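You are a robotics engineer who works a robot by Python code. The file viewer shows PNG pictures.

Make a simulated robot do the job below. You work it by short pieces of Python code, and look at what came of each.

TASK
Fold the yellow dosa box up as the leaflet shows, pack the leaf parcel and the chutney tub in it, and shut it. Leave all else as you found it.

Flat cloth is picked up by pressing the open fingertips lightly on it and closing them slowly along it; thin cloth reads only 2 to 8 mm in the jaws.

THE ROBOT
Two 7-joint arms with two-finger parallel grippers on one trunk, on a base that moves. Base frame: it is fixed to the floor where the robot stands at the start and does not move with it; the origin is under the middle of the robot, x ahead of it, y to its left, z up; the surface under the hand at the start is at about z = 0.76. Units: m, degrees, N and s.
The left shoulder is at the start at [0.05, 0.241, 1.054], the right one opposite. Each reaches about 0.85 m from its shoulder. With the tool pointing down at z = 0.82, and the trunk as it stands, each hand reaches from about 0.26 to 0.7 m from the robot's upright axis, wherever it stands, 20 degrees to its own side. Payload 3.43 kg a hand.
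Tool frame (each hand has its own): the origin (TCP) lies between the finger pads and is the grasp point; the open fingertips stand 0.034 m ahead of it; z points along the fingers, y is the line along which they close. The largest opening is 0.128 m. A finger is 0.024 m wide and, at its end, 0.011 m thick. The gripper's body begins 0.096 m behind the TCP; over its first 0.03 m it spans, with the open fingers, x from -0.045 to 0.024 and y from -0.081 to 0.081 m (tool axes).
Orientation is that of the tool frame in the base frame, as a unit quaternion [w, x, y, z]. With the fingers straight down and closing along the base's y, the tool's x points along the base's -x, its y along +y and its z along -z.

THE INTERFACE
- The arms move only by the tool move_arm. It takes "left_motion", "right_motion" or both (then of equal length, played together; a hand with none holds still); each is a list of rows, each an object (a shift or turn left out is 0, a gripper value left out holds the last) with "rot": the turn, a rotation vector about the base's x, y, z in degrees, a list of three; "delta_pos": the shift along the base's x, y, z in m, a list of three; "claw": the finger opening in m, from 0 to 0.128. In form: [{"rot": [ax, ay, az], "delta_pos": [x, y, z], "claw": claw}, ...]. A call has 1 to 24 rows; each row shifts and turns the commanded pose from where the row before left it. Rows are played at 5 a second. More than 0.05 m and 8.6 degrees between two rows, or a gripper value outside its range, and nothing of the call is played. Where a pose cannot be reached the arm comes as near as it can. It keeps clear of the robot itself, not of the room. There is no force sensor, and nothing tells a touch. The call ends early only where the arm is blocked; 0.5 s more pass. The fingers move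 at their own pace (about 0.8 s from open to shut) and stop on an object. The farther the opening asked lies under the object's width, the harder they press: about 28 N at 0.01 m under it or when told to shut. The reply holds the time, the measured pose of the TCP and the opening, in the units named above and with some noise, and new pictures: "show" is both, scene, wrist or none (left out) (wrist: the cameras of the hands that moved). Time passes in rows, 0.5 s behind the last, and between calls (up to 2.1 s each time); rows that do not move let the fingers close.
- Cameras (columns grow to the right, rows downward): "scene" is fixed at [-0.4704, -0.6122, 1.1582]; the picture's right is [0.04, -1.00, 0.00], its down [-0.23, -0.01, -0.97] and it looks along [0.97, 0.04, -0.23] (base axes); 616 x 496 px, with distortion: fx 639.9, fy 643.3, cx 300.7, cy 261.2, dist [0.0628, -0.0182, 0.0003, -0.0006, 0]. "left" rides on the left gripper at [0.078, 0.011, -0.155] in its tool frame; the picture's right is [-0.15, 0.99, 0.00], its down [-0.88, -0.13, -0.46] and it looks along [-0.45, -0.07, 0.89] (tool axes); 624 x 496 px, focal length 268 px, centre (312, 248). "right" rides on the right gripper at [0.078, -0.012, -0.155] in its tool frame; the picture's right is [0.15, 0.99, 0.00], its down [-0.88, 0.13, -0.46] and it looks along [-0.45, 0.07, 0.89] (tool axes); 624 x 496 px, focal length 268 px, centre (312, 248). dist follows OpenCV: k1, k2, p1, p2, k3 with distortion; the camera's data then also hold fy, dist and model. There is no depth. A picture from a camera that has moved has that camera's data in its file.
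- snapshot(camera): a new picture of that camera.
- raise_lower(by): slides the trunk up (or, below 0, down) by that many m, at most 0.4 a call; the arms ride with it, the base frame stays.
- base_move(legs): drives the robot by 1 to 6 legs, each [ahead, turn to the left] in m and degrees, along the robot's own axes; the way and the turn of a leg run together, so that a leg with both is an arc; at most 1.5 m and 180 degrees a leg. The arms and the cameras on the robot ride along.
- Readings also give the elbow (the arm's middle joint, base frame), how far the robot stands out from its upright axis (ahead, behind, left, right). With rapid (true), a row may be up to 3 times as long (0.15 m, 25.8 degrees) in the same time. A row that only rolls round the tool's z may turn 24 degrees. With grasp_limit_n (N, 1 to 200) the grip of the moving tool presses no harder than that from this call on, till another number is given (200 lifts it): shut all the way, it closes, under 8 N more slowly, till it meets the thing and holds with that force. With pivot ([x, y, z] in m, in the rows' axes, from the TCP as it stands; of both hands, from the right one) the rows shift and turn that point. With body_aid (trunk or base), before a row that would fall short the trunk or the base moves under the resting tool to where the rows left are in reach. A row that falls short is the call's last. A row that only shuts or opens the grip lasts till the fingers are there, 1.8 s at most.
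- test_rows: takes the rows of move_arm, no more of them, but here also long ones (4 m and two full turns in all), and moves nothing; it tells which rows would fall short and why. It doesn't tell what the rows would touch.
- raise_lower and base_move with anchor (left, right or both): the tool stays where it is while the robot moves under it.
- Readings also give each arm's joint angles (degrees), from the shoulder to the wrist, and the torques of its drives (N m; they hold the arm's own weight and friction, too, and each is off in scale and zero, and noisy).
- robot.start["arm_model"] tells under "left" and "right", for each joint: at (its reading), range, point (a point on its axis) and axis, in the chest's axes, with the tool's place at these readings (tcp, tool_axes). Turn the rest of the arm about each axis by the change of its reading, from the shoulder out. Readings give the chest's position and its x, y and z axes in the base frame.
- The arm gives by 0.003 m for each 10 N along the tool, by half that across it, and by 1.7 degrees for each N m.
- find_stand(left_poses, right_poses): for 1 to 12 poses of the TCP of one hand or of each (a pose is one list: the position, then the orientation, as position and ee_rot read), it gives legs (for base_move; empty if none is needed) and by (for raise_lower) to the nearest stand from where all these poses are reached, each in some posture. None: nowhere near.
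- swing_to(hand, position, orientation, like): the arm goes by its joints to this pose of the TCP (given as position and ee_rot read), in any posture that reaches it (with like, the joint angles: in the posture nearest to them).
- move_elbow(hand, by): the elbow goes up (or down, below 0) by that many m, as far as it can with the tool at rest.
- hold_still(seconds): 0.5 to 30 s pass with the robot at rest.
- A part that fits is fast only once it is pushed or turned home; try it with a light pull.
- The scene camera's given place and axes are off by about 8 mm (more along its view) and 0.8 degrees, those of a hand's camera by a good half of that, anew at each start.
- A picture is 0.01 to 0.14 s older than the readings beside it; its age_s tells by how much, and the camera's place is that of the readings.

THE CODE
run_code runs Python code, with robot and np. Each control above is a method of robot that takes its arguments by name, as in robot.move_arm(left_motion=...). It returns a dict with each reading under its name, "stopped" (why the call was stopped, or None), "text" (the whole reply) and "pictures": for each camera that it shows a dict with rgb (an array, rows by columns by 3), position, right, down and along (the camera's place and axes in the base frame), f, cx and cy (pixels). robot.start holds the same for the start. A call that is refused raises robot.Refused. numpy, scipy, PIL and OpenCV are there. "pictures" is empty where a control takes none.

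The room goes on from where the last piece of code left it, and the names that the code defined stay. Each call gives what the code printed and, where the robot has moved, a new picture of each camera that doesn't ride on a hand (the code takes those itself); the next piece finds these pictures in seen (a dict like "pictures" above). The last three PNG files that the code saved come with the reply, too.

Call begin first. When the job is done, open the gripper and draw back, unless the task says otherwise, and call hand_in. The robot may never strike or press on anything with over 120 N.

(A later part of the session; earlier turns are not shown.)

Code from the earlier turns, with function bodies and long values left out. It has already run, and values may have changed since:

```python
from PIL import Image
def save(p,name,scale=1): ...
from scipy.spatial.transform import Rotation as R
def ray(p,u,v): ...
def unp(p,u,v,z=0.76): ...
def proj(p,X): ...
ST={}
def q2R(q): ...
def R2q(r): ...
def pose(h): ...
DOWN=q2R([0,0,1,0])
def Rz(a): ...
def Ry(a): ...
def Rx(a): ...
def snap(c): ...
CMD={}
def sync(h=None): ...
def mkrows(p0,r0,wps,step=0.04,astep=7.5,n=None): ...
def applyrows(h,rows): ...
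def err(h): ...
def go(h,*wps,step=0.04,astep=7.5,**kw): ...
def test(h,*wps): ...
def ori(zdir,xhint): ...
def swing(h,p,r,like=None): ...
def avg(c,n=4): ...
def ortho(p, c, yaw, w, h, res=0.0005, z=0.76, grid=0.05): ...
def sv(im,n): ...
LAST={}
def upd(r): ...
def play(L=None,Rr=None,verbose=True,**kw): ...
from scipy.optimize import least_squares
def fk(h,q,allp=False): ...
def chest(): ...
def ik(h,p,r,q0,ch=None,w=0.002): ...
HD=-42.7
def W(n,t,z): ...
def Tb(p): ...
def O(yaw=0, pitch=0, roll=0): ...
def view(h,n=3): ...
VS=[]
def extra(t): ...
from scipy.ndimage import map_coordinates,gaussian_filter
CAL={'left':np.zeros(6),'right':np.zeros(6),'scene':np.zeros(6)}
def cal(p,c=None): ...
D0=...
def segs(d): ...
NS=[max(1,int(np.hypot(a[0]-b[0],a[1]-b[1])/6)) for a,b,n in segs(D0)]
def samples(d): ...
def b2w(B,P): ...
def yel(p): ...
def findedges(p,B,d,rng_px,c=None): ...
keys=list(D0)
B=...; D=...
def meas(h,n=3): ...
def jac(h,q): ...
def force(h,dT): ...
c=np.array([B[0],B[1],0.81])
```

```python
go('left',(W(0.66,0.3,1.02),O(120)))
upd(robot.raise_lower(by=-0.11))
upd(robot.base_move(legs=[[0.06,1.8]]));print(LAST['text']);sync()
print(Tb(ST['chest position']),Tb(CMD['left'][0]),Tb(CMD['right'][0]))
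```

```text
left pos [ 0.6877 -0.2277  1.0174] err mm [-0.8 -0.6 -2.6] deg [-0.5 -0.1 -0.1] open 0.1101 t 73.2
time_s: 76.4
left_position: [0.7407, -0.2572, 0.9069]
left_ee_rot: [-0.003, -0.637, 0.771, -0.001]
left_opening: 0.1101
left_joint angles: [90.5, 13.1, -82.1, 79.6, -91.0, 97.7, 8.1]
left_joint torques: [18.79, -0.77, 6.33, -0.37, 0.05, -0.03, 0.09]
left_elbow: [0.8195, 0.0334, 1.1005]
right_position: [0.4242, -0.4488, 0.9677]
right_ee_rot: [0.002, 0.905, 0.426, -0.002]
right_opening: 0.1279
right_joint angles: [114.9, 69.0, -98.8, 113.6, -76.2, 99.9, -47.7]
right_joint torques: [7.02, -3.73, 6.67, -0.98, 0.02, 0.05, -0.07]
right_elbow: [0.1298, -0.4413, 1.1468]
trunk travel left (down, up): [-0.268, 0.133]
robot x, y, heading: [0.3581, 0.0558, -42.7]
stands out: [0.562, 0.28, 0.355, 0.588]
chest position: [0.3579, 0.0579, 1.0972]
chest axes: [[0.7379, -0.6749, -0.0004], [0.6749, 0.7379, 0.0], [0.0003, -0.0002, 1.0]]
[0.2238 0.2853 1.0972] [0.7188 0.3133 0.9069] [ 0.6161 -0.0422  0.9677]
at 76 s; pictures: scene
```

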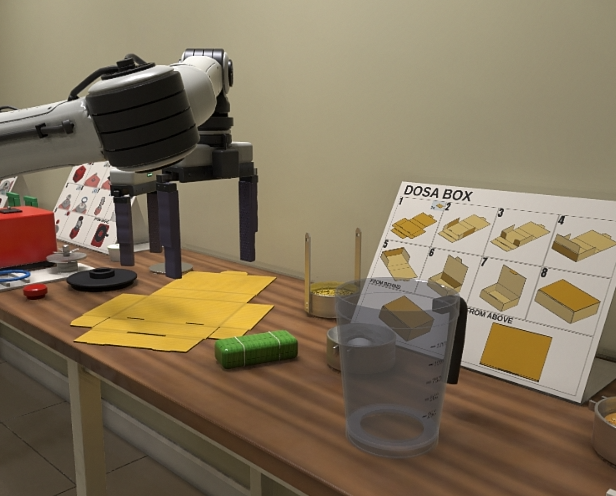

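```python
c=np.array([B[0],B[1],0.81])
go('left',(c+[0,0,0.04],O(120),0.11),(c,None))
p0,_,T0=meas('left');print(p0,T0)
for z in [0.806,0.804,0.802,0.800,0.799,0.798,0.797,0.796,0.795,0.794]:
    go('left',([c[0],c[1],z],None),verbose=False)
    p,r,T=meas('left');F=force('left',T-T0);print(z,p,round((p[2]-z)*1000,2),F.round(1),T.round(2))
    if (p[2]-z)-(p0[2]-0.81)>0.0025: break
```

```text
left pos [ 0.7625 -0.323   0.8099] err mm [-1.7  0.  -0.1] deg [ 0.1 -0.1  0.4] open 0.1101 t 77.6
[ 0.7627 -0.3229  0.8098] [20.21 -0.91  5.35  0.36  0.08  0.    0.12]
0.806 [ 0.7641 -0.3222  0.8043] -1.7 [-0.4  0.4  0.2] [20.28 -1.23  5.29  0.09  0.05  0.03  0.09]
0.804 [ 0.7638 -0.3225  0.8038] -0.2 [-0.3  0.4  0.2] [20.24 -1.21  5.25  0.16  0.06  0.01  0.12]
0.802 [ 0.7628 -0.3207  0.802 ] 0.0 [-0.2  0.5  0.2] [20.2  -1.32  5.39  0.18  0.06  0.02  0.13]
0.8 [ 0.7659 -0.3218  0.7995] -0.5 [-0.  -0.1  0.4] [20.03 -0.89  5.19  0.29  0.05  0.04  0.12]
0.799 [ 0.7659 -0.3224  0.8001] 1.1 [-0.6  1.   0.9] [20.03 -1.7   5.16 -0.03  0.06  0.    0.1 ]
0.798 [ 0.7644 -0.323   0.7988] 0.8 [-0.4 -0.1  0.5] [20.13 -0.89  5.08  0.13  0.03  0.    0.1 ]
0.797 [ 0.7655 -0.322   0.7985] 1.5 [-0.8  1.1  0.7] [20.15 -1.66  5.38 -0.14  0.05  0.    0.1 ]
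0.796 [ 0.7653 -0.3233  0.7974] 1.4 [-0.3  1.1  2.1] [19.27 -1.65  5.    0.19  0.08 -0.04  0.13]
0.795 [ 0.7653 -0.3233  0.7973] 2.3 [0.5 0.6 3.6] [18.21 -1.37  4.63  0.36  0.15  0.08  0.15]
at 87 s; pictures: scene
```

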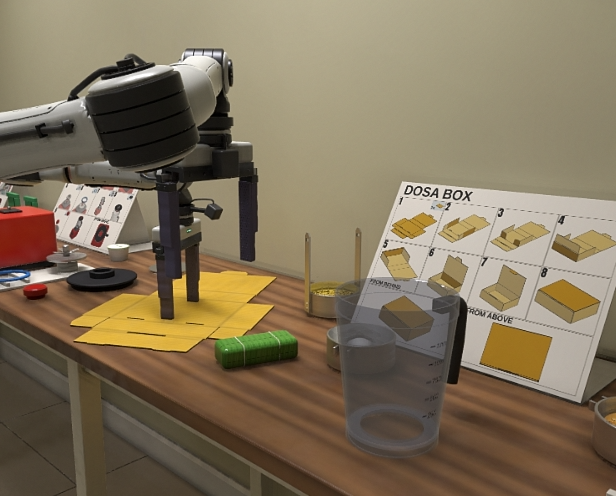

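```python
go('left',([c[0],c[1],0.7935],None))
p,r,T=meas('left');print(force('left',T-T0))
go('left',(W(0.66,0.29,0.7935),O(90)),step=0.01,astep=2.5)
p,r,T=meas('left');print(p,Tb(p),T)
save(snap('left'),'a.png',2)
```

```text
left pos [ 0.7649 -0.3236  0.7973] err mm [ 0.7 -0.6  3.8] deg [ 0.2 -0.   0.2] open 0.11 t 87.4
[-0.665   2.7298  6.4613]
left pos [ 0.6832 -0.2342  0.7959] err mm [1.5 0.3 2.4] deg [ 0.  -0.   0.2] open 0.1095 t 91.1
[ 0.6832 -0.2342  0.7958] [0.6609 0.2912 0.7958] [12.14 -0.54  3.8   0.39  0.37  0.46 -0.07]
at 92 s; pictures: scene, a.png
```

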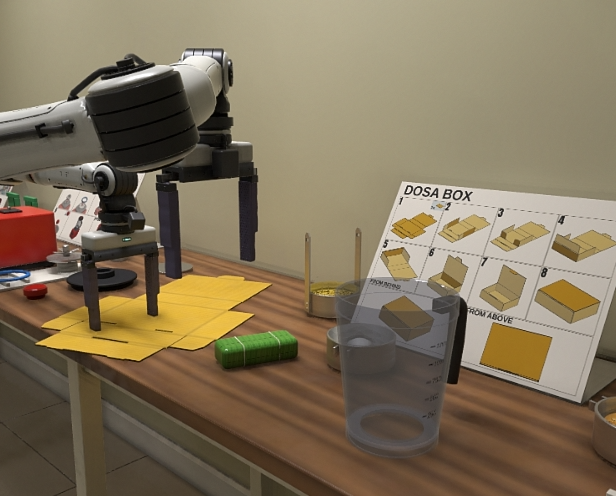

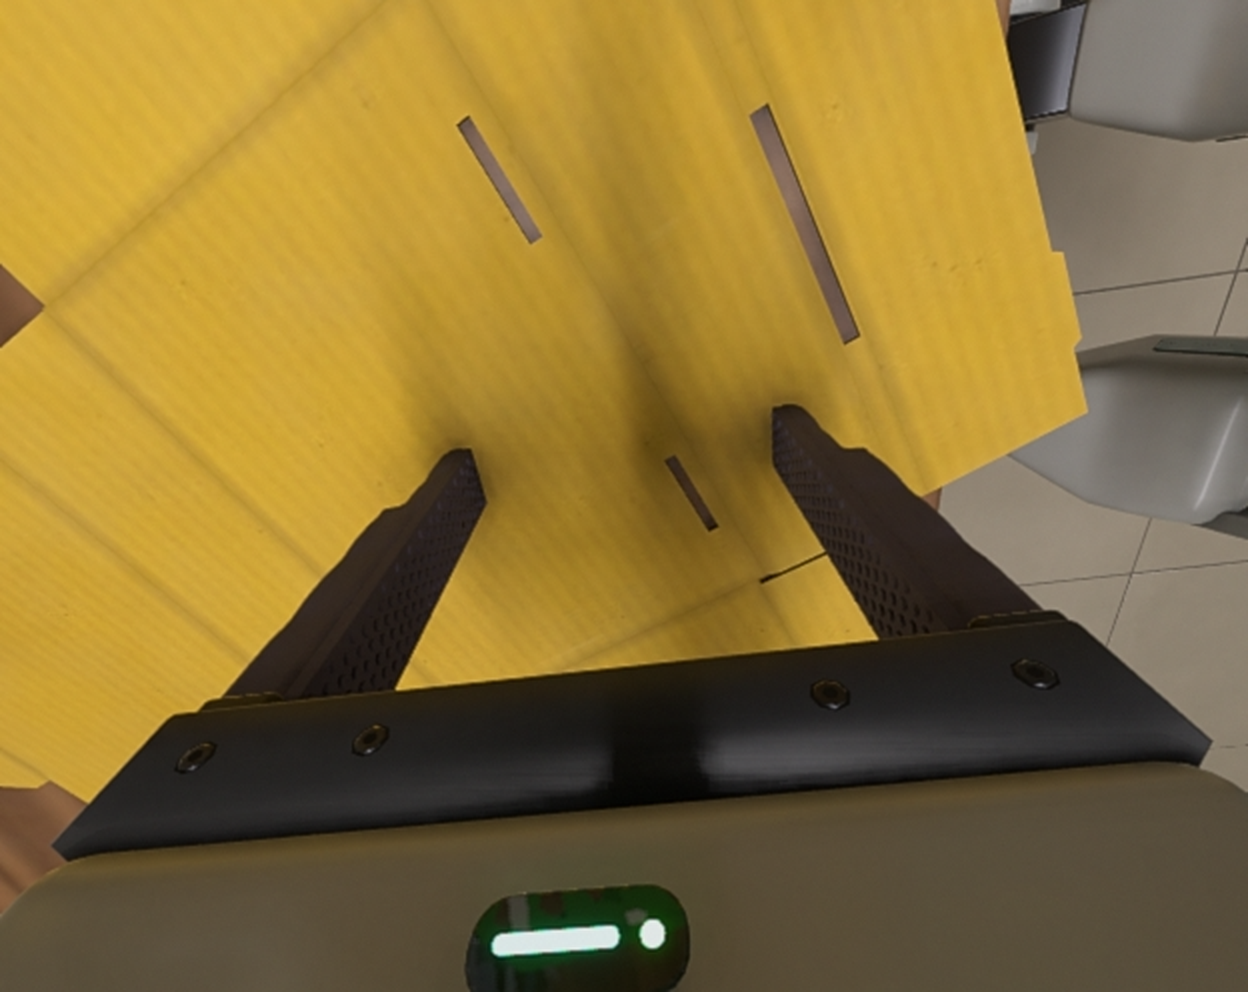

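```python
def fitB(views,B0,rgs=(25,12,6,3,2),fixz=True):
    Bx=np.array(B0,float);P,N=samples(D)
    for rg in rgs:
        E=[findedges(p,Bx,D,rg) for p in views]
        def f(x):
            b=np.r_[x[:3]*[.001,.001,1],Bx[3] if fixz else x[3]/1000]
            return np.concatenate([((proj(cal(p),b2w(b,P[e[:,0].astype(int)]))-e[:,1:3])*e[:,3:]).sum(1) for p,e in zip(views,E)])
        s=least_squares(f,(Bx*[1000,1000,1,1000])[:3 if fixz else 4],loss='cauchy',f_scale=max(0.7,rg/4))
        Bx[:len(s.x)]=s.x*np.array([.001,.001,1,.001])[:len(s.x)]
    print('B n,t',Tb([Bx[0],Bx[1],0])[:2],'yaw',round(Bx[2]-HD,2),'z',Bx[3].round(4),'res',np.median(np.abs(s.fun)).round(2),len(s.fun))
    return Bx
def mkB(n,t,yaw,z=0.763): p=W(n,t,0);return np.array([p[0],p[1],HD+yaw,z])
def tortho(p,n=0.78,t=0.29,w=0.7,h=0.8,res=0.0007,z=0.763): return ortho(cal(p),W(n,t,0),HD,w,h,res,z)
go('left',(W(0.66,0.29,0.85),O(90)),(W(0.70,0.3,1.0),O(45,5)))
V=view('left');sv(tortho(V),'a.png')
```

```text
left pos [ 0.7207 -0.2539  0.9989] err mm [ 2.8  0.3 -1.1] deg [-0.2  0.2  0.1] open 0.1098 t 93.8
at 94 s; pictures: scene, a.png
```

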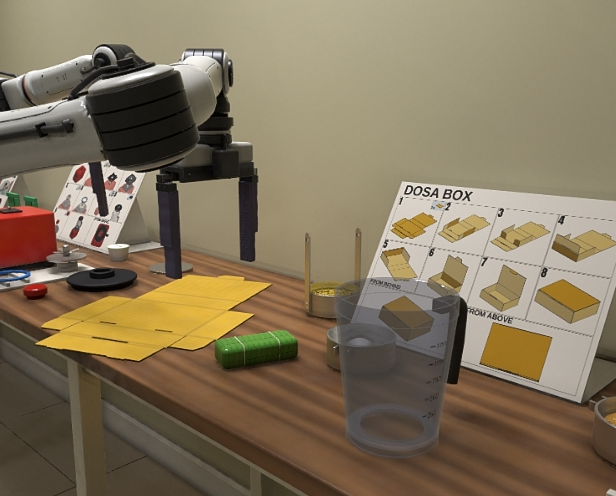

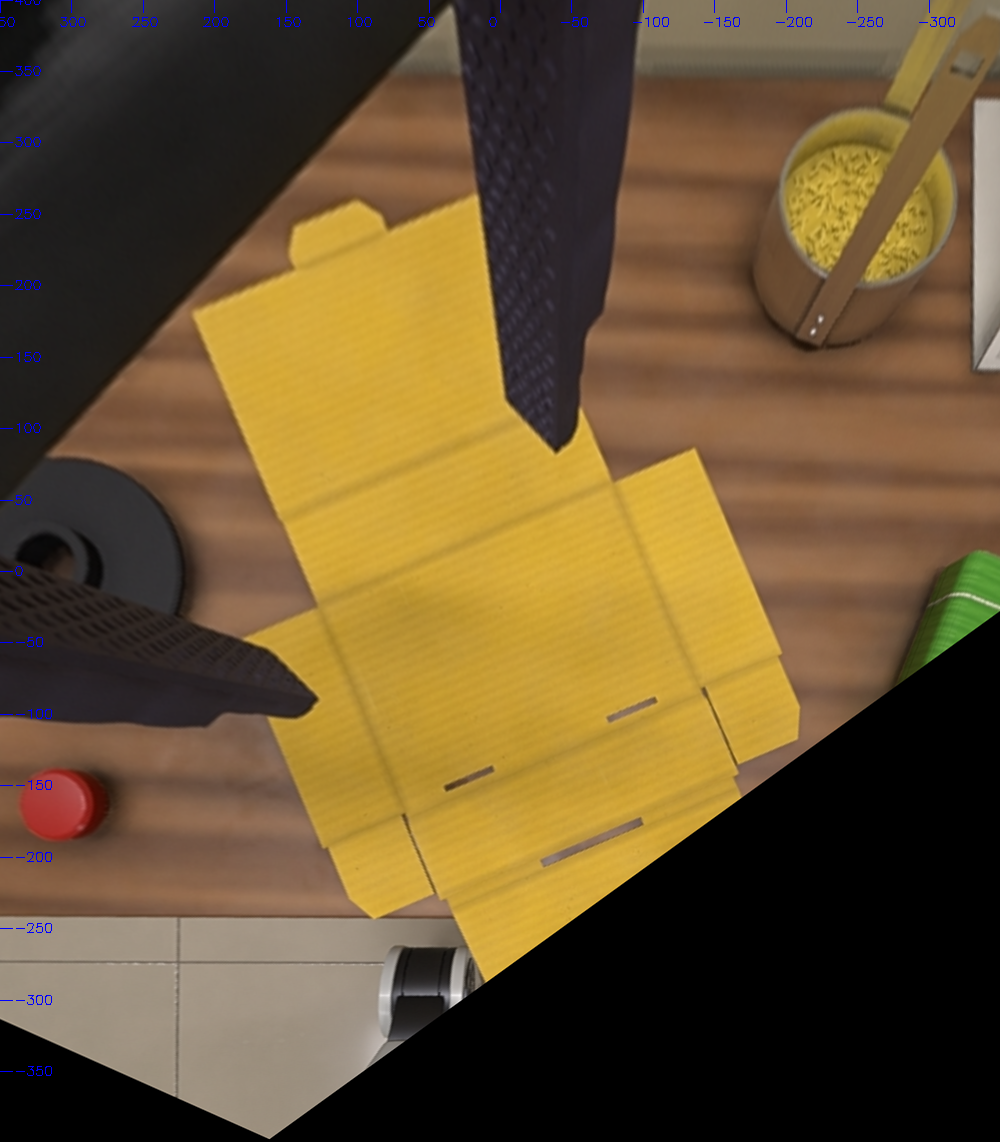

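```python
B=fitB([V],mkB(0.727,0.273,23))
def OB(yaw=0,pitch=0,roll=0): return Rz(B[2])*Rx(roll)*Ry(-pitch)*Rz(yaw)*DOWN
def PB(x,y,z=0): return b2w(B,[[x,y,z]])[0]
def toB(p): return Rz(-B[2]).apply(np.array(p)-[B[0],B[1],B[3]])*1000
def dirB(v): return Rz(B[2]).apply(np.array(v,float))
def tipto(p,r,off=(0,0,0.034)): return np.array(p)-r.apply(off)
def tipB(h,off=(0,0,0.034)): p,r=pose(h);return toB(p+r.apply(off))
def tq(h,n=2):
    T=[np.array(ST[h+'_joint torques'])]
    for i in range(n-1): upd(robot.test_rows(**{h+'_motion':[{'delta_pos':[0,0,0]}]})) if False else snap(h);T.append(np.array(ST[h+'_joint torques']))
    return np.mean(T,0)
def forceW(h,dT):
    J=jac(h,ST[h+'_joint angles'])[:3];c,A=chest();return A@np.linalg.lstsq(J.T,-dT,rcond=None)[0]
def touch(h,d,maxd,F,step=0.001,show=True,T0=None):
    d=np.array(d,float);d/=np.linalg.norm(d)
    if T0 is None: T0=tq(h,3)
    for i in range(int(round(maxd/step))):
        go(h,(CMD[h][0]+d*step,None),verbose=False)
        f=forceW(h,tq(h)-T0);e=err(h)[0]
        if show: print('  ',i,'tip',tipB(h).round(1),'lag',round(-e@d,1),'F',Rz(-B[2]).apply(f).round(1))
        if -f@d>F or -e@d>3+F/1.5: return True,T0
    return False,T0
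rl=OB(90,0,-20)
go('left',(tipto(PB(0,50,60),rl),rl,0.10),(tipto(PB(0,50,12),rl),rl))
ok,TL0=touch('left',[0,0,-1],0.016,6)
rr=OB(0,0,4)
print(test('right',(tipto(PB(0,-118,110),rr),rr),(tipto(PB(0,-118,10),rr),rr)))
rr=OB(-180,0,4)
print(test('right',(tipto(PB(0,-118,110),rr),OB(-120,0,4)),(tipto(PB(0,-118,110),rr),rr),(tipto(PB(0,-118,10),rr),rr)))
```

```text
B n,t [0.7266 0.2838] yaw 23.01 z 0.763 res 0.38 192
left pos [ 0.7485 -0.2264  0.8065] err mm [ 1.3 -0.2 -0.4] deg [ 0.1  0.1 -0. ] open 0.1004 t 96.6
   0 tip [ 1.5 50.4 11.5] lag 0.6 F [ 0.7 -0.4 -0.6]
   1 tip [ 0.1 51.5 10.1] lag 0.2 F [ 0.6  0.4 -0.5]
   2 tip [ 0.5 50.4  9.6] lag 0.7 F [ 0.5  0.6 -0.4]
   3 tip [ 0.9 50.2  7.4] lag -0.5 F [0.2 1.2 0.6]
   4 tip [ 0.8 50.1  7.2] lag 0.3 F [ 0.9 -0.6 -1.4]
   5 tip [-0.1 52.7  5.8] lag -0.1 F [ 1.1 -1.1 -1.4]
   6 tip [-0.3 52.7  5.7] lag 0.8 F [ 0.8 -1.1 -1.8]
   7 tip [ 0.3 51.   5. ] lag 1.1 F [ 0.2  0.4 -0.2]
   8 tip [ 0.6 51.6  3.8] lag 0.9 F [-0.4 -0.5  1.5]
   9 tip [ 0.6 51.6  3.8] lag 1.9 F [-0.1  1.6  4.7]
   10 tip [ 0.6 51.6  3.7] lag 2.8 F [-0.1  1.5  6.5]
every row is in reach
every row is in reach
at 101 s; pictures: scene
```

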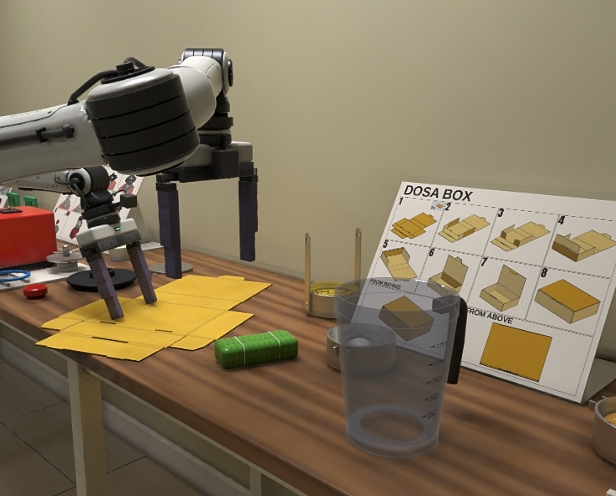

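```python
rr=OB(-180,0,3)
go('right',(tipto(PB(0,-150,130),rr),OB(-150,0,3)),(tipto(PB(-10,-116,60),rr),rr),(tipto(PB(-10,-116,8),rr),rr))
V=view('right');B=fitB([V],B,rgs=(6,3,2))
print(tipB('right'))
ok,TR0=touch('right',[0,0,-1],0.012,1.8)
save(snap('right'),'a.png',2)
```

```text
right pos [ 0.6779 -0.3949  0.8056] err mm [ 0.6 -3.2  0.6] deg [-0.1  0.1  0.1] open 0.1279 t 104.1
B n,t [0.7287 0.2816] yaw 22.96 z 0.763 res 0.19 51
[  -9.4369 -116.0219    8.6436]
   0 tip [  -9.4 -115.8    7.3] lag 0.3 F [-0.1 -0.1  0.9]
   1 tip [ -10.9 -115.8    6. ] lag 0.0 F [-0.1 -0.2  1.1]
   2 tip [ -11.2 -114.     5.6] lag 0.6 F [-0.1 -0.1  0.8]
   3 tip [ -11.  -114.4    3.7] lag -0.3 F [-1.4 -1.2  1.5]
   4 tip [ -11.1 -114.3    3.6] lag 0.6 F [-0.5 -0.9  0.6]
   5 tip [ -10.7 -115.     2.4] lag 0.4 F [-0.9 -0.8  1.5]
   6 tip [  -9.8 -113.2    1.5] lag 0.5 F [-1.4 -1.   1.5]
   7 tip [  -9.7 -113.2    1.5] lag 1.5 F [-0.8 -1.1  0.8]
   8 tip [  -9.7 -113.3    1.3] lag 2.3 F [-0.3 -0.7  1.7]
   9 tip [  -9.7 -113.2    1.1] lag 3.1 F [-1.8 -1.1  4.5]
at 108 s; pictures: scene, a.png
```

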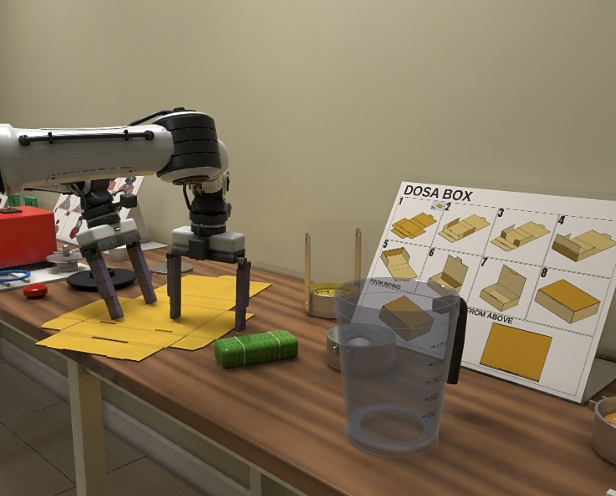

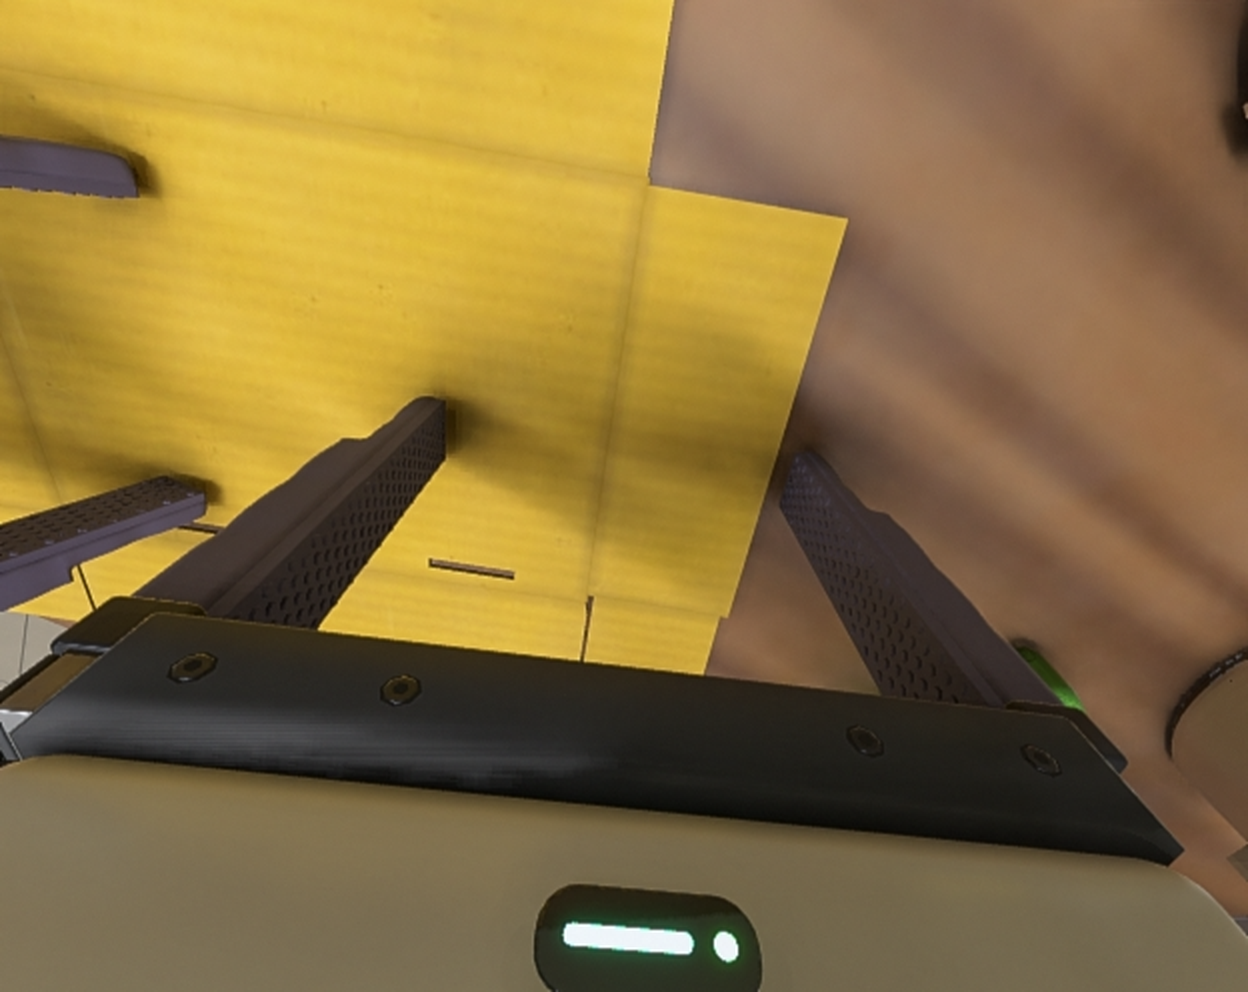

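```python
def rel(h,d,claw=None,**kw): return go(h,(CMD[h][0]+dirB(d)/1000,None,claw),**kw)
def grip(h,w,n=1,**kw): return play(**{('L' if h=='left' else 'Rr'):[{'claw':float(w)}]*n},**kw)
def crop(p,box,s,name=None):
    im=Image.fromarray(p['rgb']).crop(box);im=im.resize((int(im.width*s),int(im.height*s)),Image.LANCZOS)
    if name: im.save(name)
    return np.array(im)
rel('right',[0,0,1.5])
grip('right',0.105,grasp_limit_n=4)
print(tipB('right'),Rz(-B[2]).apply(forceW('right',tq('right')-TR0)))
a=snap('right')
rel('right',[0,0,6],step=0.002)
print(tipB('right'),Rz(-B[2]).apply(forceW('right',tq('right')-TR0)))
b=snap('right');sv(np.hstack([a['rgb'],b['rgb']]),'a.png')
crop(snap('scene'),(20,240,320,380),4,'b.png');
```

```text
right pos [ 0.6784 -0.3919  0.798 ] err mm [ 1.1 -0.2  1.5] deg [-0.2 -0.  -0. ] open 0.1279 t 108.7
right pos [ 0.6759 -0.3947  0.797 ] err mm [-1.4 -3.   0.5] deg [-0.6  0.4 -0.2] open 0.106 t 111.2
[ -11.4581 -116.8675    0.0275] [-1.0656 -5.2321  0.2107]
right pos [ 0.6782 -0.3915  0.8035] err mm [0.9 0.2 1. ] deg [-0.3  0.2 -0.1] open 0.105 t 112.3
[ -10.343  -112.8663    6.5366] [-0.6976 -0.183   1.0599]
at 112 s; pictures: scene, a.png, b.png
```

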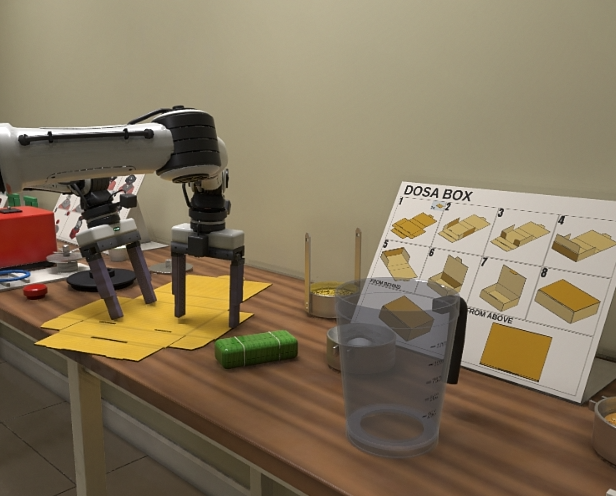

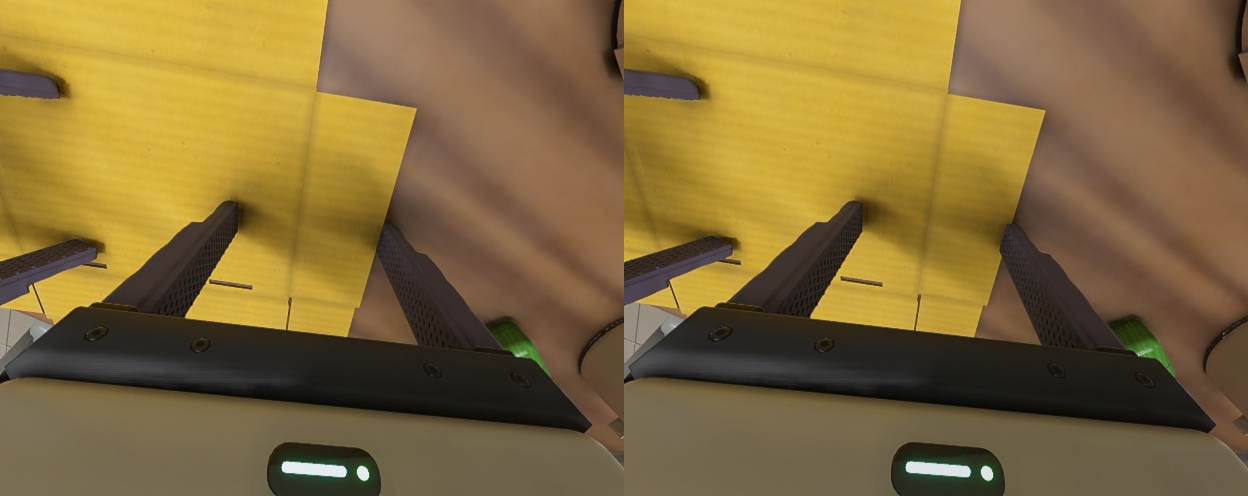

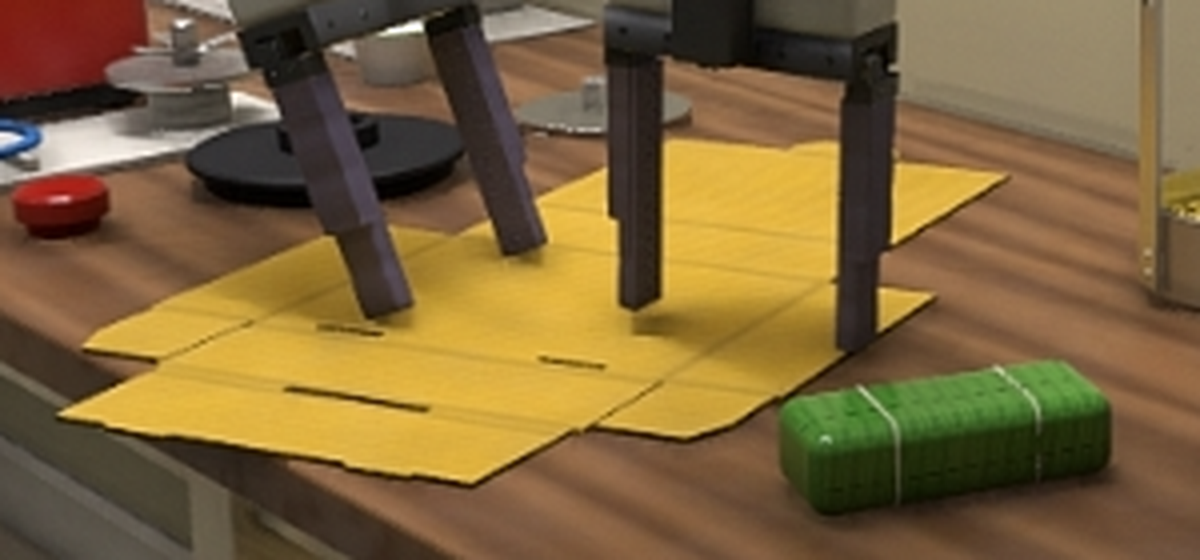

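```python
def go2(wl,wr,step=0.04,astep=7.5,**kw):
    L=[];Rr=[];pl,rl=CMD['left'];pr,rr=CMD['right']
    for a,b in zip(wl,wr):
        n=max(len(mkrows(pl,rl,[a],step,astep)[0]),len(mkrows(pr,rr,[b],step,astep)[0]))
        x,pl,rl=mkrows(pl,rl,[a],n=n);L+=x
        x,pr,rr=mkrows(pr,rr,[b],n=n);Rr+=x
    return play(L=L,Rr=Rr,**kw)
rel('right',[0,0,50],grasp_limit_n=200);rel('left',[0,0,60])
V=view('right');B=fitB([V,view('left')],B,rgs=(12,6,3,2))
rl=OB(150);rr=OB(-150)
rl=OB(180);rr=OB(-180)
go2([(tipto(PB(60,150,60),rl),rl,0),(tipto(PB(98,148,8),rl),rl)],[(tipto(PB(60,-150,60),rr),rr,0),(tipto(PB(98,-152,8),rr),rr)])
touch('left',[0,0,-1],0.016,2);touch('right',[0,0,-1],0.016,2)
sv(np.hstack([snap('left')['rgb'],snap('right')['rgb']]),'a.png')
```

```text
right pos [ 0.6766 -0.3908  0.8534] err mm [-0.7  0.9  0.9] deg [-0.2  0.2 -0.1] open 0.105 t 113.7
left pos [ 0.7489 -0.2264  0.858 ] err mm [ 1.7 -0.2  2.1] deg [ 0.1 -0.1  0. ] open 0.1001 t 114.6
B n,t [0.7289 0.2847] yaw 22.8 z 0.763 res 0.47 137
NOTE: right hand out of reach, approached as far as the arm can: row 15 (row 15: the arm is stretched; short by 0.015 m and 0.0 degrees)
BAD left (array([-3.0766,  0.5813, -0.5   ]), array([-0.    ,  0.    ,  0.2027])) None [83.1, 30.9, -88.9, 79.8, -95.4, 86.6, 71.8]
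BAD right (array([-7.063 ,  3.8679, 11.7   ]), array([-0.0198, -0.1129,  0.0898])) None [87.5, -8.0, -105.2, 9.4, -75.7, 85.2, -5.5]
left pos [ 0.8682 -0.1787  0.8045] err mm [0. 0. 0.] deg [0. 0. 0.] open 0.0002 t 118.8
right pos [ 0.7621 -0.4575  0.8167] err mm [0. 0. 0.] deg [0. 0. 0.] open 0.0 t 118.8
Traceback (most recent call last):
  File "code24", line 13, in <module>
    go2([(tipto(PB(60,150,60),rl),rl,0),(tipto(PB(98,148,8),rl),rl)],[(tipto(PB(60,-150,60),rr),rr,0),(tipto(PB(98,-152,8),rr),rr)])
    ~~~^^^^^^^^^^^^^^^^^^^^^^^^^^^^^^^^^^^^^^^^^^^^^^^^^^^^^^^^^^^^^^^^^^^^^^^^^^^^^^^^^^^^^^^^^^^^^^^^^^^^^^^^^^^^^^^^^^^^^^^^^^^^^
  File "code24", line 8, in go2
    return play(L=L,Rr=Rr,**kw)
  File "code9", line 35, in play
    if not ok: raise RuntimeError('move fell short')
               ^^^^^^^^^^^^^^^^^^^^^^^^^^^^^^^^^^^^^
RuntimeError: move fell short
at 119 s; pictures: scene
```

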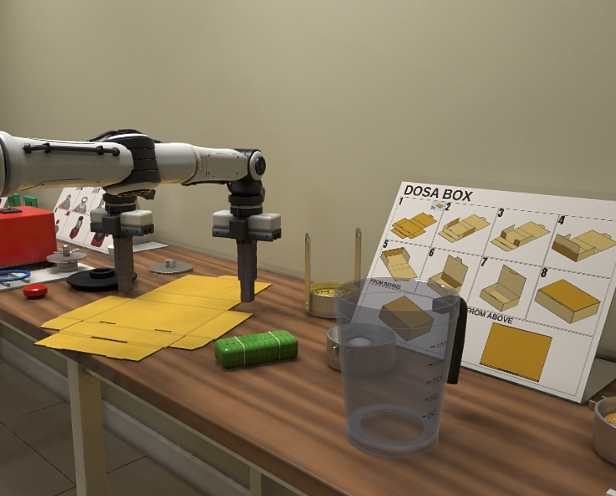

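```python
rr=OB(-180,10);rl=OB(180,6)
go('right',(tipto(PB(96,-152,22),rr),rr),(tipto(PB(96,-152,7),rr),rr))
go('left',(tipto(PB(96,148,6),rl),rl))
touch('left',[0,0,-1],0.016,2);touch('right',[0,0,-1],0.016,2)
sv(np.hstack([snap('left')['rgb'],snap('right')['rgb']]),'a.png');print(ST['right_joint angles'])
```

```text
right pos [ 0.7606 -0.4587  0.8037] err mm [-1.1 -0.   0.2] deg [-0.   0.2 -0.3] open 0.0 t 119.9
left pos [ 0.867  -0.1767  0.8034] err mm [0.9 0.7 0.6] deg [-0.  -0.2 -0.3] open 0.0002 t 120.5
   0 tip [ 97.4 148.7   6.4] lag 1.4 F [-0.7  1.7  2.1]
   0 tip [  94.4 -151.1    5.6] lag -0.4 F [0.6 0.7 0.3]
   1 tip [  95.2 -152.8    4.6] lag -0.4 F [-1.  -0.4  0.7]
   2 tip [  95.2 -152.6    4.6] lag 0.6 F [-0.1 -0.4 -0.2]
   3 tip [  94.5 -152.5    3.6] lag 0.6 F [-1.1 -0.1  1. ]
   4 tip [  95.4 -151.8    2.2] lag 0.2 F [-0.8 -0.   0.7]
   5 tip [  94.8 -153.     1.8] lag 0.8 F [-0.7 -0.4  0.7]
   6 tip [  95.  -152.9   -0. ] lag 0.0 F [-0.9 -0.3  0.2]
   7 tip [  94.  -153.1   -1. ] lag 0.0 F [-1.4 -0.2  1.7]
   8 tip [  94.  -153.1   -1. ] lag 1.0 F [-1.6 -0.2  2.7]
[91.0, 11.0, -107.9, 48.4, -79.8, 68.0, 14.4]
at 125 s; pictures: scene, a.png
```

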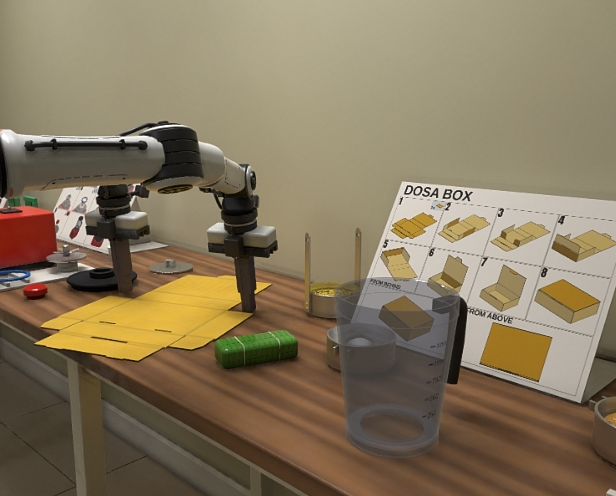

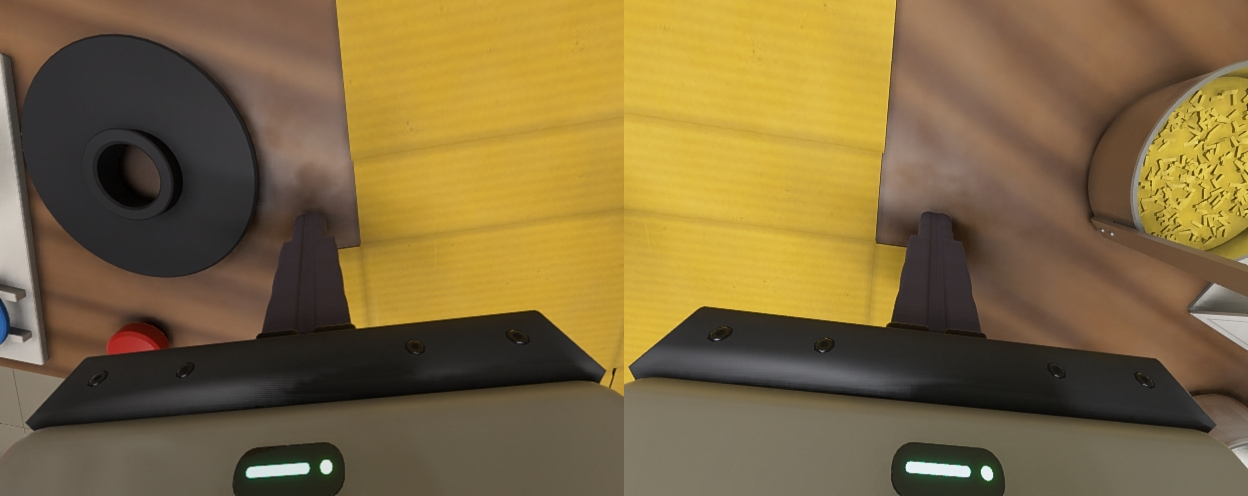

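```python
def touch(h,d,maxd,F,step=0.001,show=True,T0=None):
    d=np.array(d,float);d/=np.linalg.norm(d)
    if T0 is None: T0=tq(h,3)
    hist=[pose(h)[0]@d]
    for i in range(int(round(maxd/step))):
        go(h,(CMD[h][0]+d*step,None),verbose=False)
        f=forceW(h,tq(h)-T0);e=err(h)[0];hist.append(pose(h)[0]@d)
        still=len(hist)>2 and hist[-1]-hist[-3]<0.0007
        if show==2: print('  ',i,'tip',tipB(h).round(1),'lag',round(-e@d,1),'F',Rz(-B[2]).apply(f).round(1))
        if (-f@d>F and still) or -e@d>3.5+F/1.5 or -f@d>F+5:
            print(h,'touch: tip',tipB(h).round(1),'lag',round(-e@d,1),'F',Rz(-B[2]).apply(f).round(1));return True,T0
    print(h,'no touch: tip',tipB(h).round(1));return False,T0
touch('left',[0,0,-1],0.012,2)
zl=CMD['left'][0][2];zr=CMD['right'][0][2]
B1=B.copy();Bend=mkB(0.66,0.285,0)
wl=[];wr=[]
for s in np.linspace(0,1,7):
    B=B1*(1-s)+Bend*s
    rr=OB(-180,10);rl=OB(180,6)
    a=tipto(PB(89,148,0),rl);a[2]=zl;b=tipto(PB(89,-152,0),rr);b[2]=zr
    wl.append((a,rl));wr.append((b,rr))
go2(wl,wr,step=0.008,astep=2)
sv(np.hstack([snap('left')['rgb'],snap('right')['rgb']]),'a.png');print(tipB('left'),tipB('right'))
```

```text
left touch: tip [ 98.2 150.6  -1.2] lag 3.8 F [-0.2  1.9  8.3]
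left pos [ 0.846  -0.1875  0.7947] err mm [ 4.5 -0.2  2.9] deg [ 0.4 -0.6 -0. ] open 0.0002 t 134.1
right pos [ 0.6362 -0.4061  0.7958] err mm [-0.1  0.1  1.3] deg [ 0.  -0.2 -0.2] open 0.0 t 134.1
[ 92.527  151.325   -2.1029] [  88.9548 -151.9218   -0.666 ]
at 134 s; pictures: scene, a.png
```

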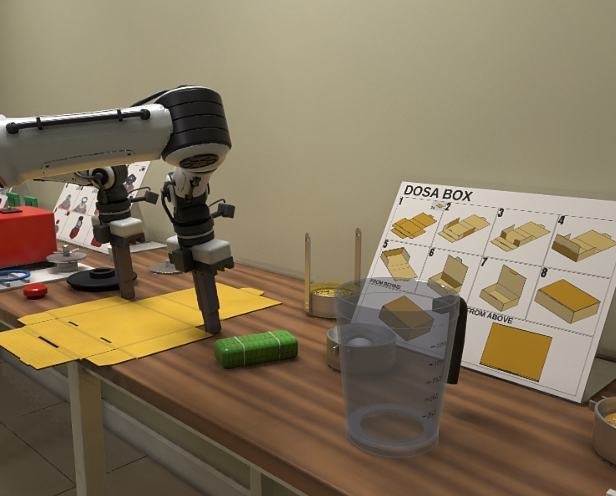

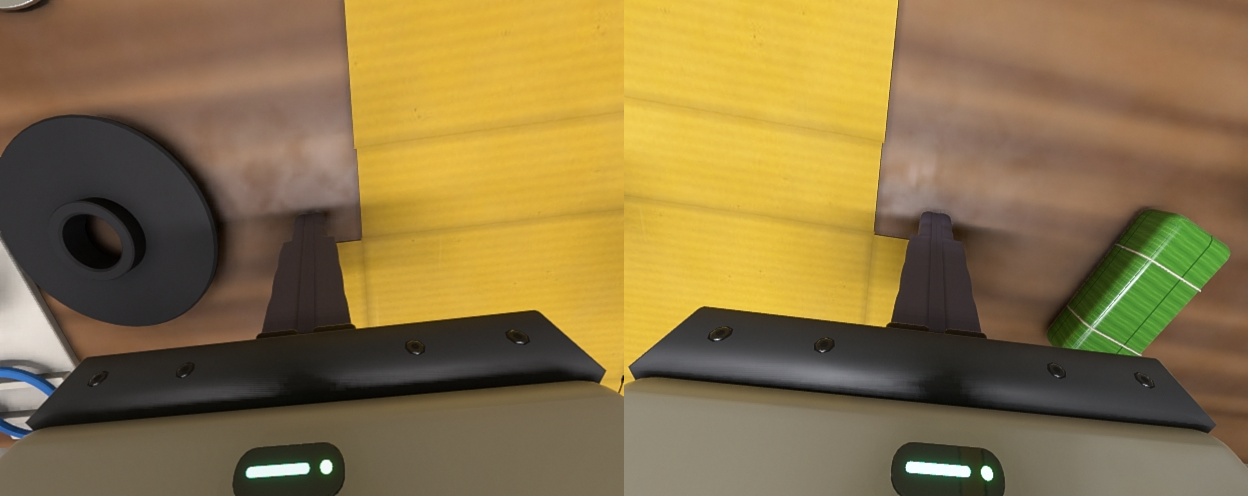

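```python
go2([(CMD['left'][0]+dirB([.004,0,.03]),None)],[(CMD['right'][0]+dirB([.004,0,.03]),None)])
upd(robot.base_move(legs=[[-0.08,0]]));sync();print(Tb(ST['chest position']),ST['robot x, y, heading'])
rr=OB(-180,10);rl=OB(180,10)
go2([(tipto(PB(97,148,25),rl),rl),(tipto(PB(97,148,4),rl),rl)],[(tipto(PB(97,-150,25),rr),rr),(tipto(PB(97,-150,4),rr),rr)])
touch('left',[0,0,-1],0.012,2);touch('right',[0,0,-1],0.012,2)
print(err('left'),err('right'))
```

```text
left pos [ 0.8465 -0.1917  0.8222] err mm [ 2.1 -1.7  0.4] deg [ 0.2 -0.2 -0.3] open 0.0002 t 134.7
right pos [ 0.6379 -0.4107  0.8231] err mm [-1.3 -1.8 -1.4] deg [ 0.1 -0.  -0.2] open 0.0 t 134.7
[0.1476 0.2851 1.0915] [0.3039, 0.1071, -42.9]
left pos [ 0.8424 -0.1905  0.7997] err mm [-3.2  0.6 -0.8] deg [-0.  0. -0.] open 0.0002 t 137.1
right pos [ 0.6444 -0.4095  0.8004] err mm [ 0.9  0.6 -0.1] deg [ 0.1  0.1 -0.3] open 0.0 t 137.1
left touch: tip [ 95.4 148.9  -1.8] lag 0.2 F [-1.3  1.8  4.8]
right touch: tip [  99.1 -147.7   -1.3] lag 1.7 F [-0.7  0.3  3.4]
(array([-0.7345,  1.845 ,  0.2165]), array([-0.1185,  0.0588, -0.1875])) (array([3.1571, 0.2495, 1.7165]), array([ 0.1358,  0.082 , -0.1725]))
at 143 s; pictures: scene
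```

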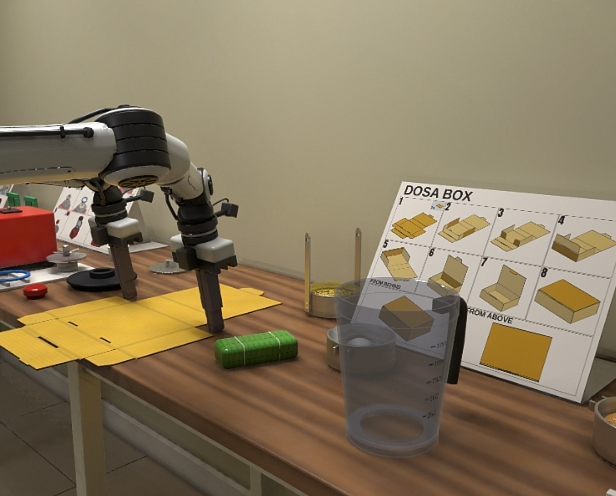

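```python
go2([(CMD['left'][0]+dirB([-.091,0,0]),None)],[(CMD['right'][0]+dirB([-.093,0,0]),None)],step=0.008)
print(tipB('left'),tipB('right'))
go2([(CMD['left'][0]+dirB([.006,0,.03]),None),(W(0.60,0.48,0.95),O(110),0.128)],[(CMD['right'][0]+dirB([.006,0,.03]),None),(W(0.60,0.09,0.95),O(-110),0.128)])
Va,Vb=view('left'),view('right')
B=fitB([Va,Vb],mkB(0.576,0.285,0),rgs=(12,6,3,2))
sv(np.hstack([Va['rgb'],Vb['rgb']]),'a.png')
sv(np.hstack([tortho(v,0.6,0.285,0.6,0.7,0.0008) for v in(Va,Vb)]),'b.png')
```

```text
left pos [ 0.7779 -0.1303  0.796 ] err mm [-0.9 -0.9  1.5] deg [-0.3 -0.3 -0.1] open 0.0002 t 146.3
right pos [ 0.58   -0.347   0.7946] err mm [4.8 0.1 1.1] deg [-0.5 -0.6 -0.3] open 0.0 t 146.3
[  6.1685 146.7669  -0.4457] [   7.8976 -146.7003   -1.8064]
left pos [ 0.764  -0.0541  0.9509] err mm [-2.5  0.   0.9] deg [ 0.   0.4 -0.1] open 0.1277 t 149.1
right pos [ 0.5041 -0.342   0.9502] err mm [ 2.1 -1.2  0.2] deg [ 0.2  0.3 -0. ] open 0.1278 t 149.1
B n,t [0.5737 0.2872] yaw -0.09 z 0.763 res 0.49 230
at 149 s; pictures: scene, a.png, b.png
```

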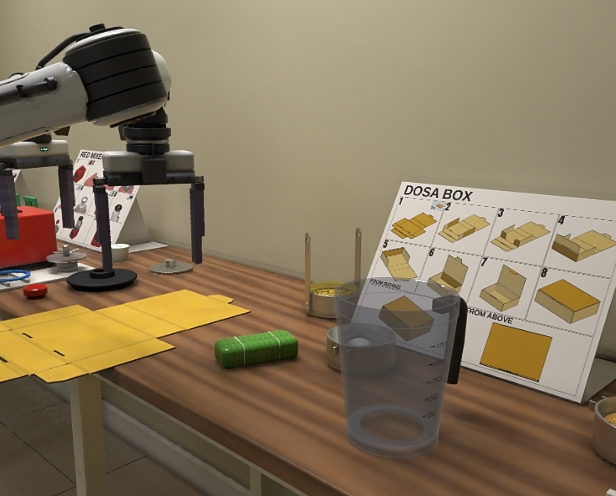

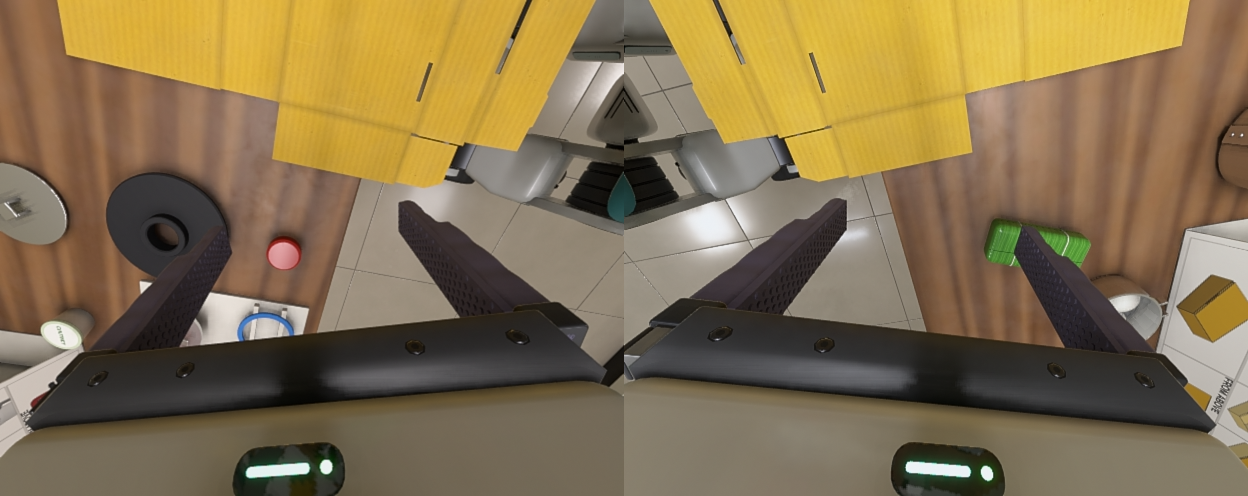

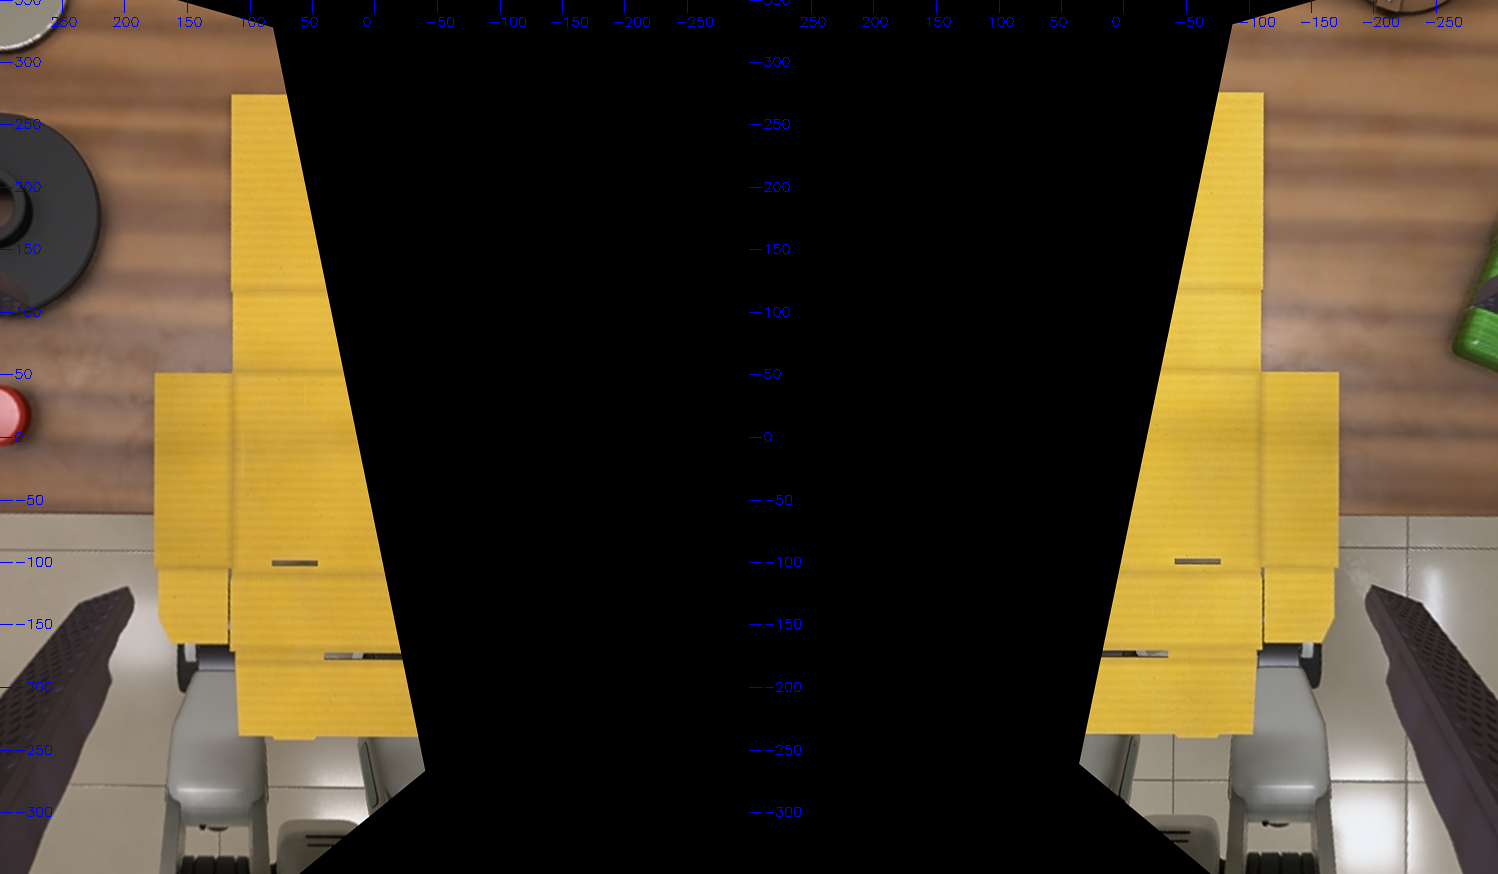

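```python
def hold(h,x,y,w=0.06,F=7,lean=20,yaw=None):
    s=1 if h=='left' else -1
    r=OB(90*s if yaw is None else yaw,0,-lean*s)
    z0=11.5*np.sin(np.radians(lean))
    go(h,(tipto(PB(x,y,90),r),r,w),(tipto(PB(x,y,z0+4),r),r))
    return touch(h,[0,0,-1],0.016,F)
ok,TL0=hold('left',28,35)
rr=OB(-180,0,45)
wps=[(tipto(PB(-59,-215,100),rr),rr,0),(tipto(PB(-59,-205,-28),rr),rr)]
print(test('right',*wps))
go('right',*wps)
print(tipB('right'),ST['right_joint angles'],Tb(ST['right_elbow']))
save(snap('right'),'a.png',1.5)
```

```text
left pos [ 0.6675 -0.1617  0.8051] err mm [-1.2  1.1  2.2] deg [0.2 0.2 0. ] open 0.0599 t 151.3
left touch: tip [27.6 34.3  3.6] lag 2.7 F [-1.8  4.6  9.9]
every row is in reach
right pos [ 0.4206 -0.3045  0.7552] err mm [ 3.1  1.5 -3.8] deg [ 0.1 -0.2  0.2] open 0.0 t 157.7
[ -57.8354 -201.742   -31.7479] [80.4, 73.9, -113.1, 107.2, -48.8, 43.5, 1.7] [ 0.2983 -0.2475  1.074 ]
at 158 s; pictures: scene, a.png
```

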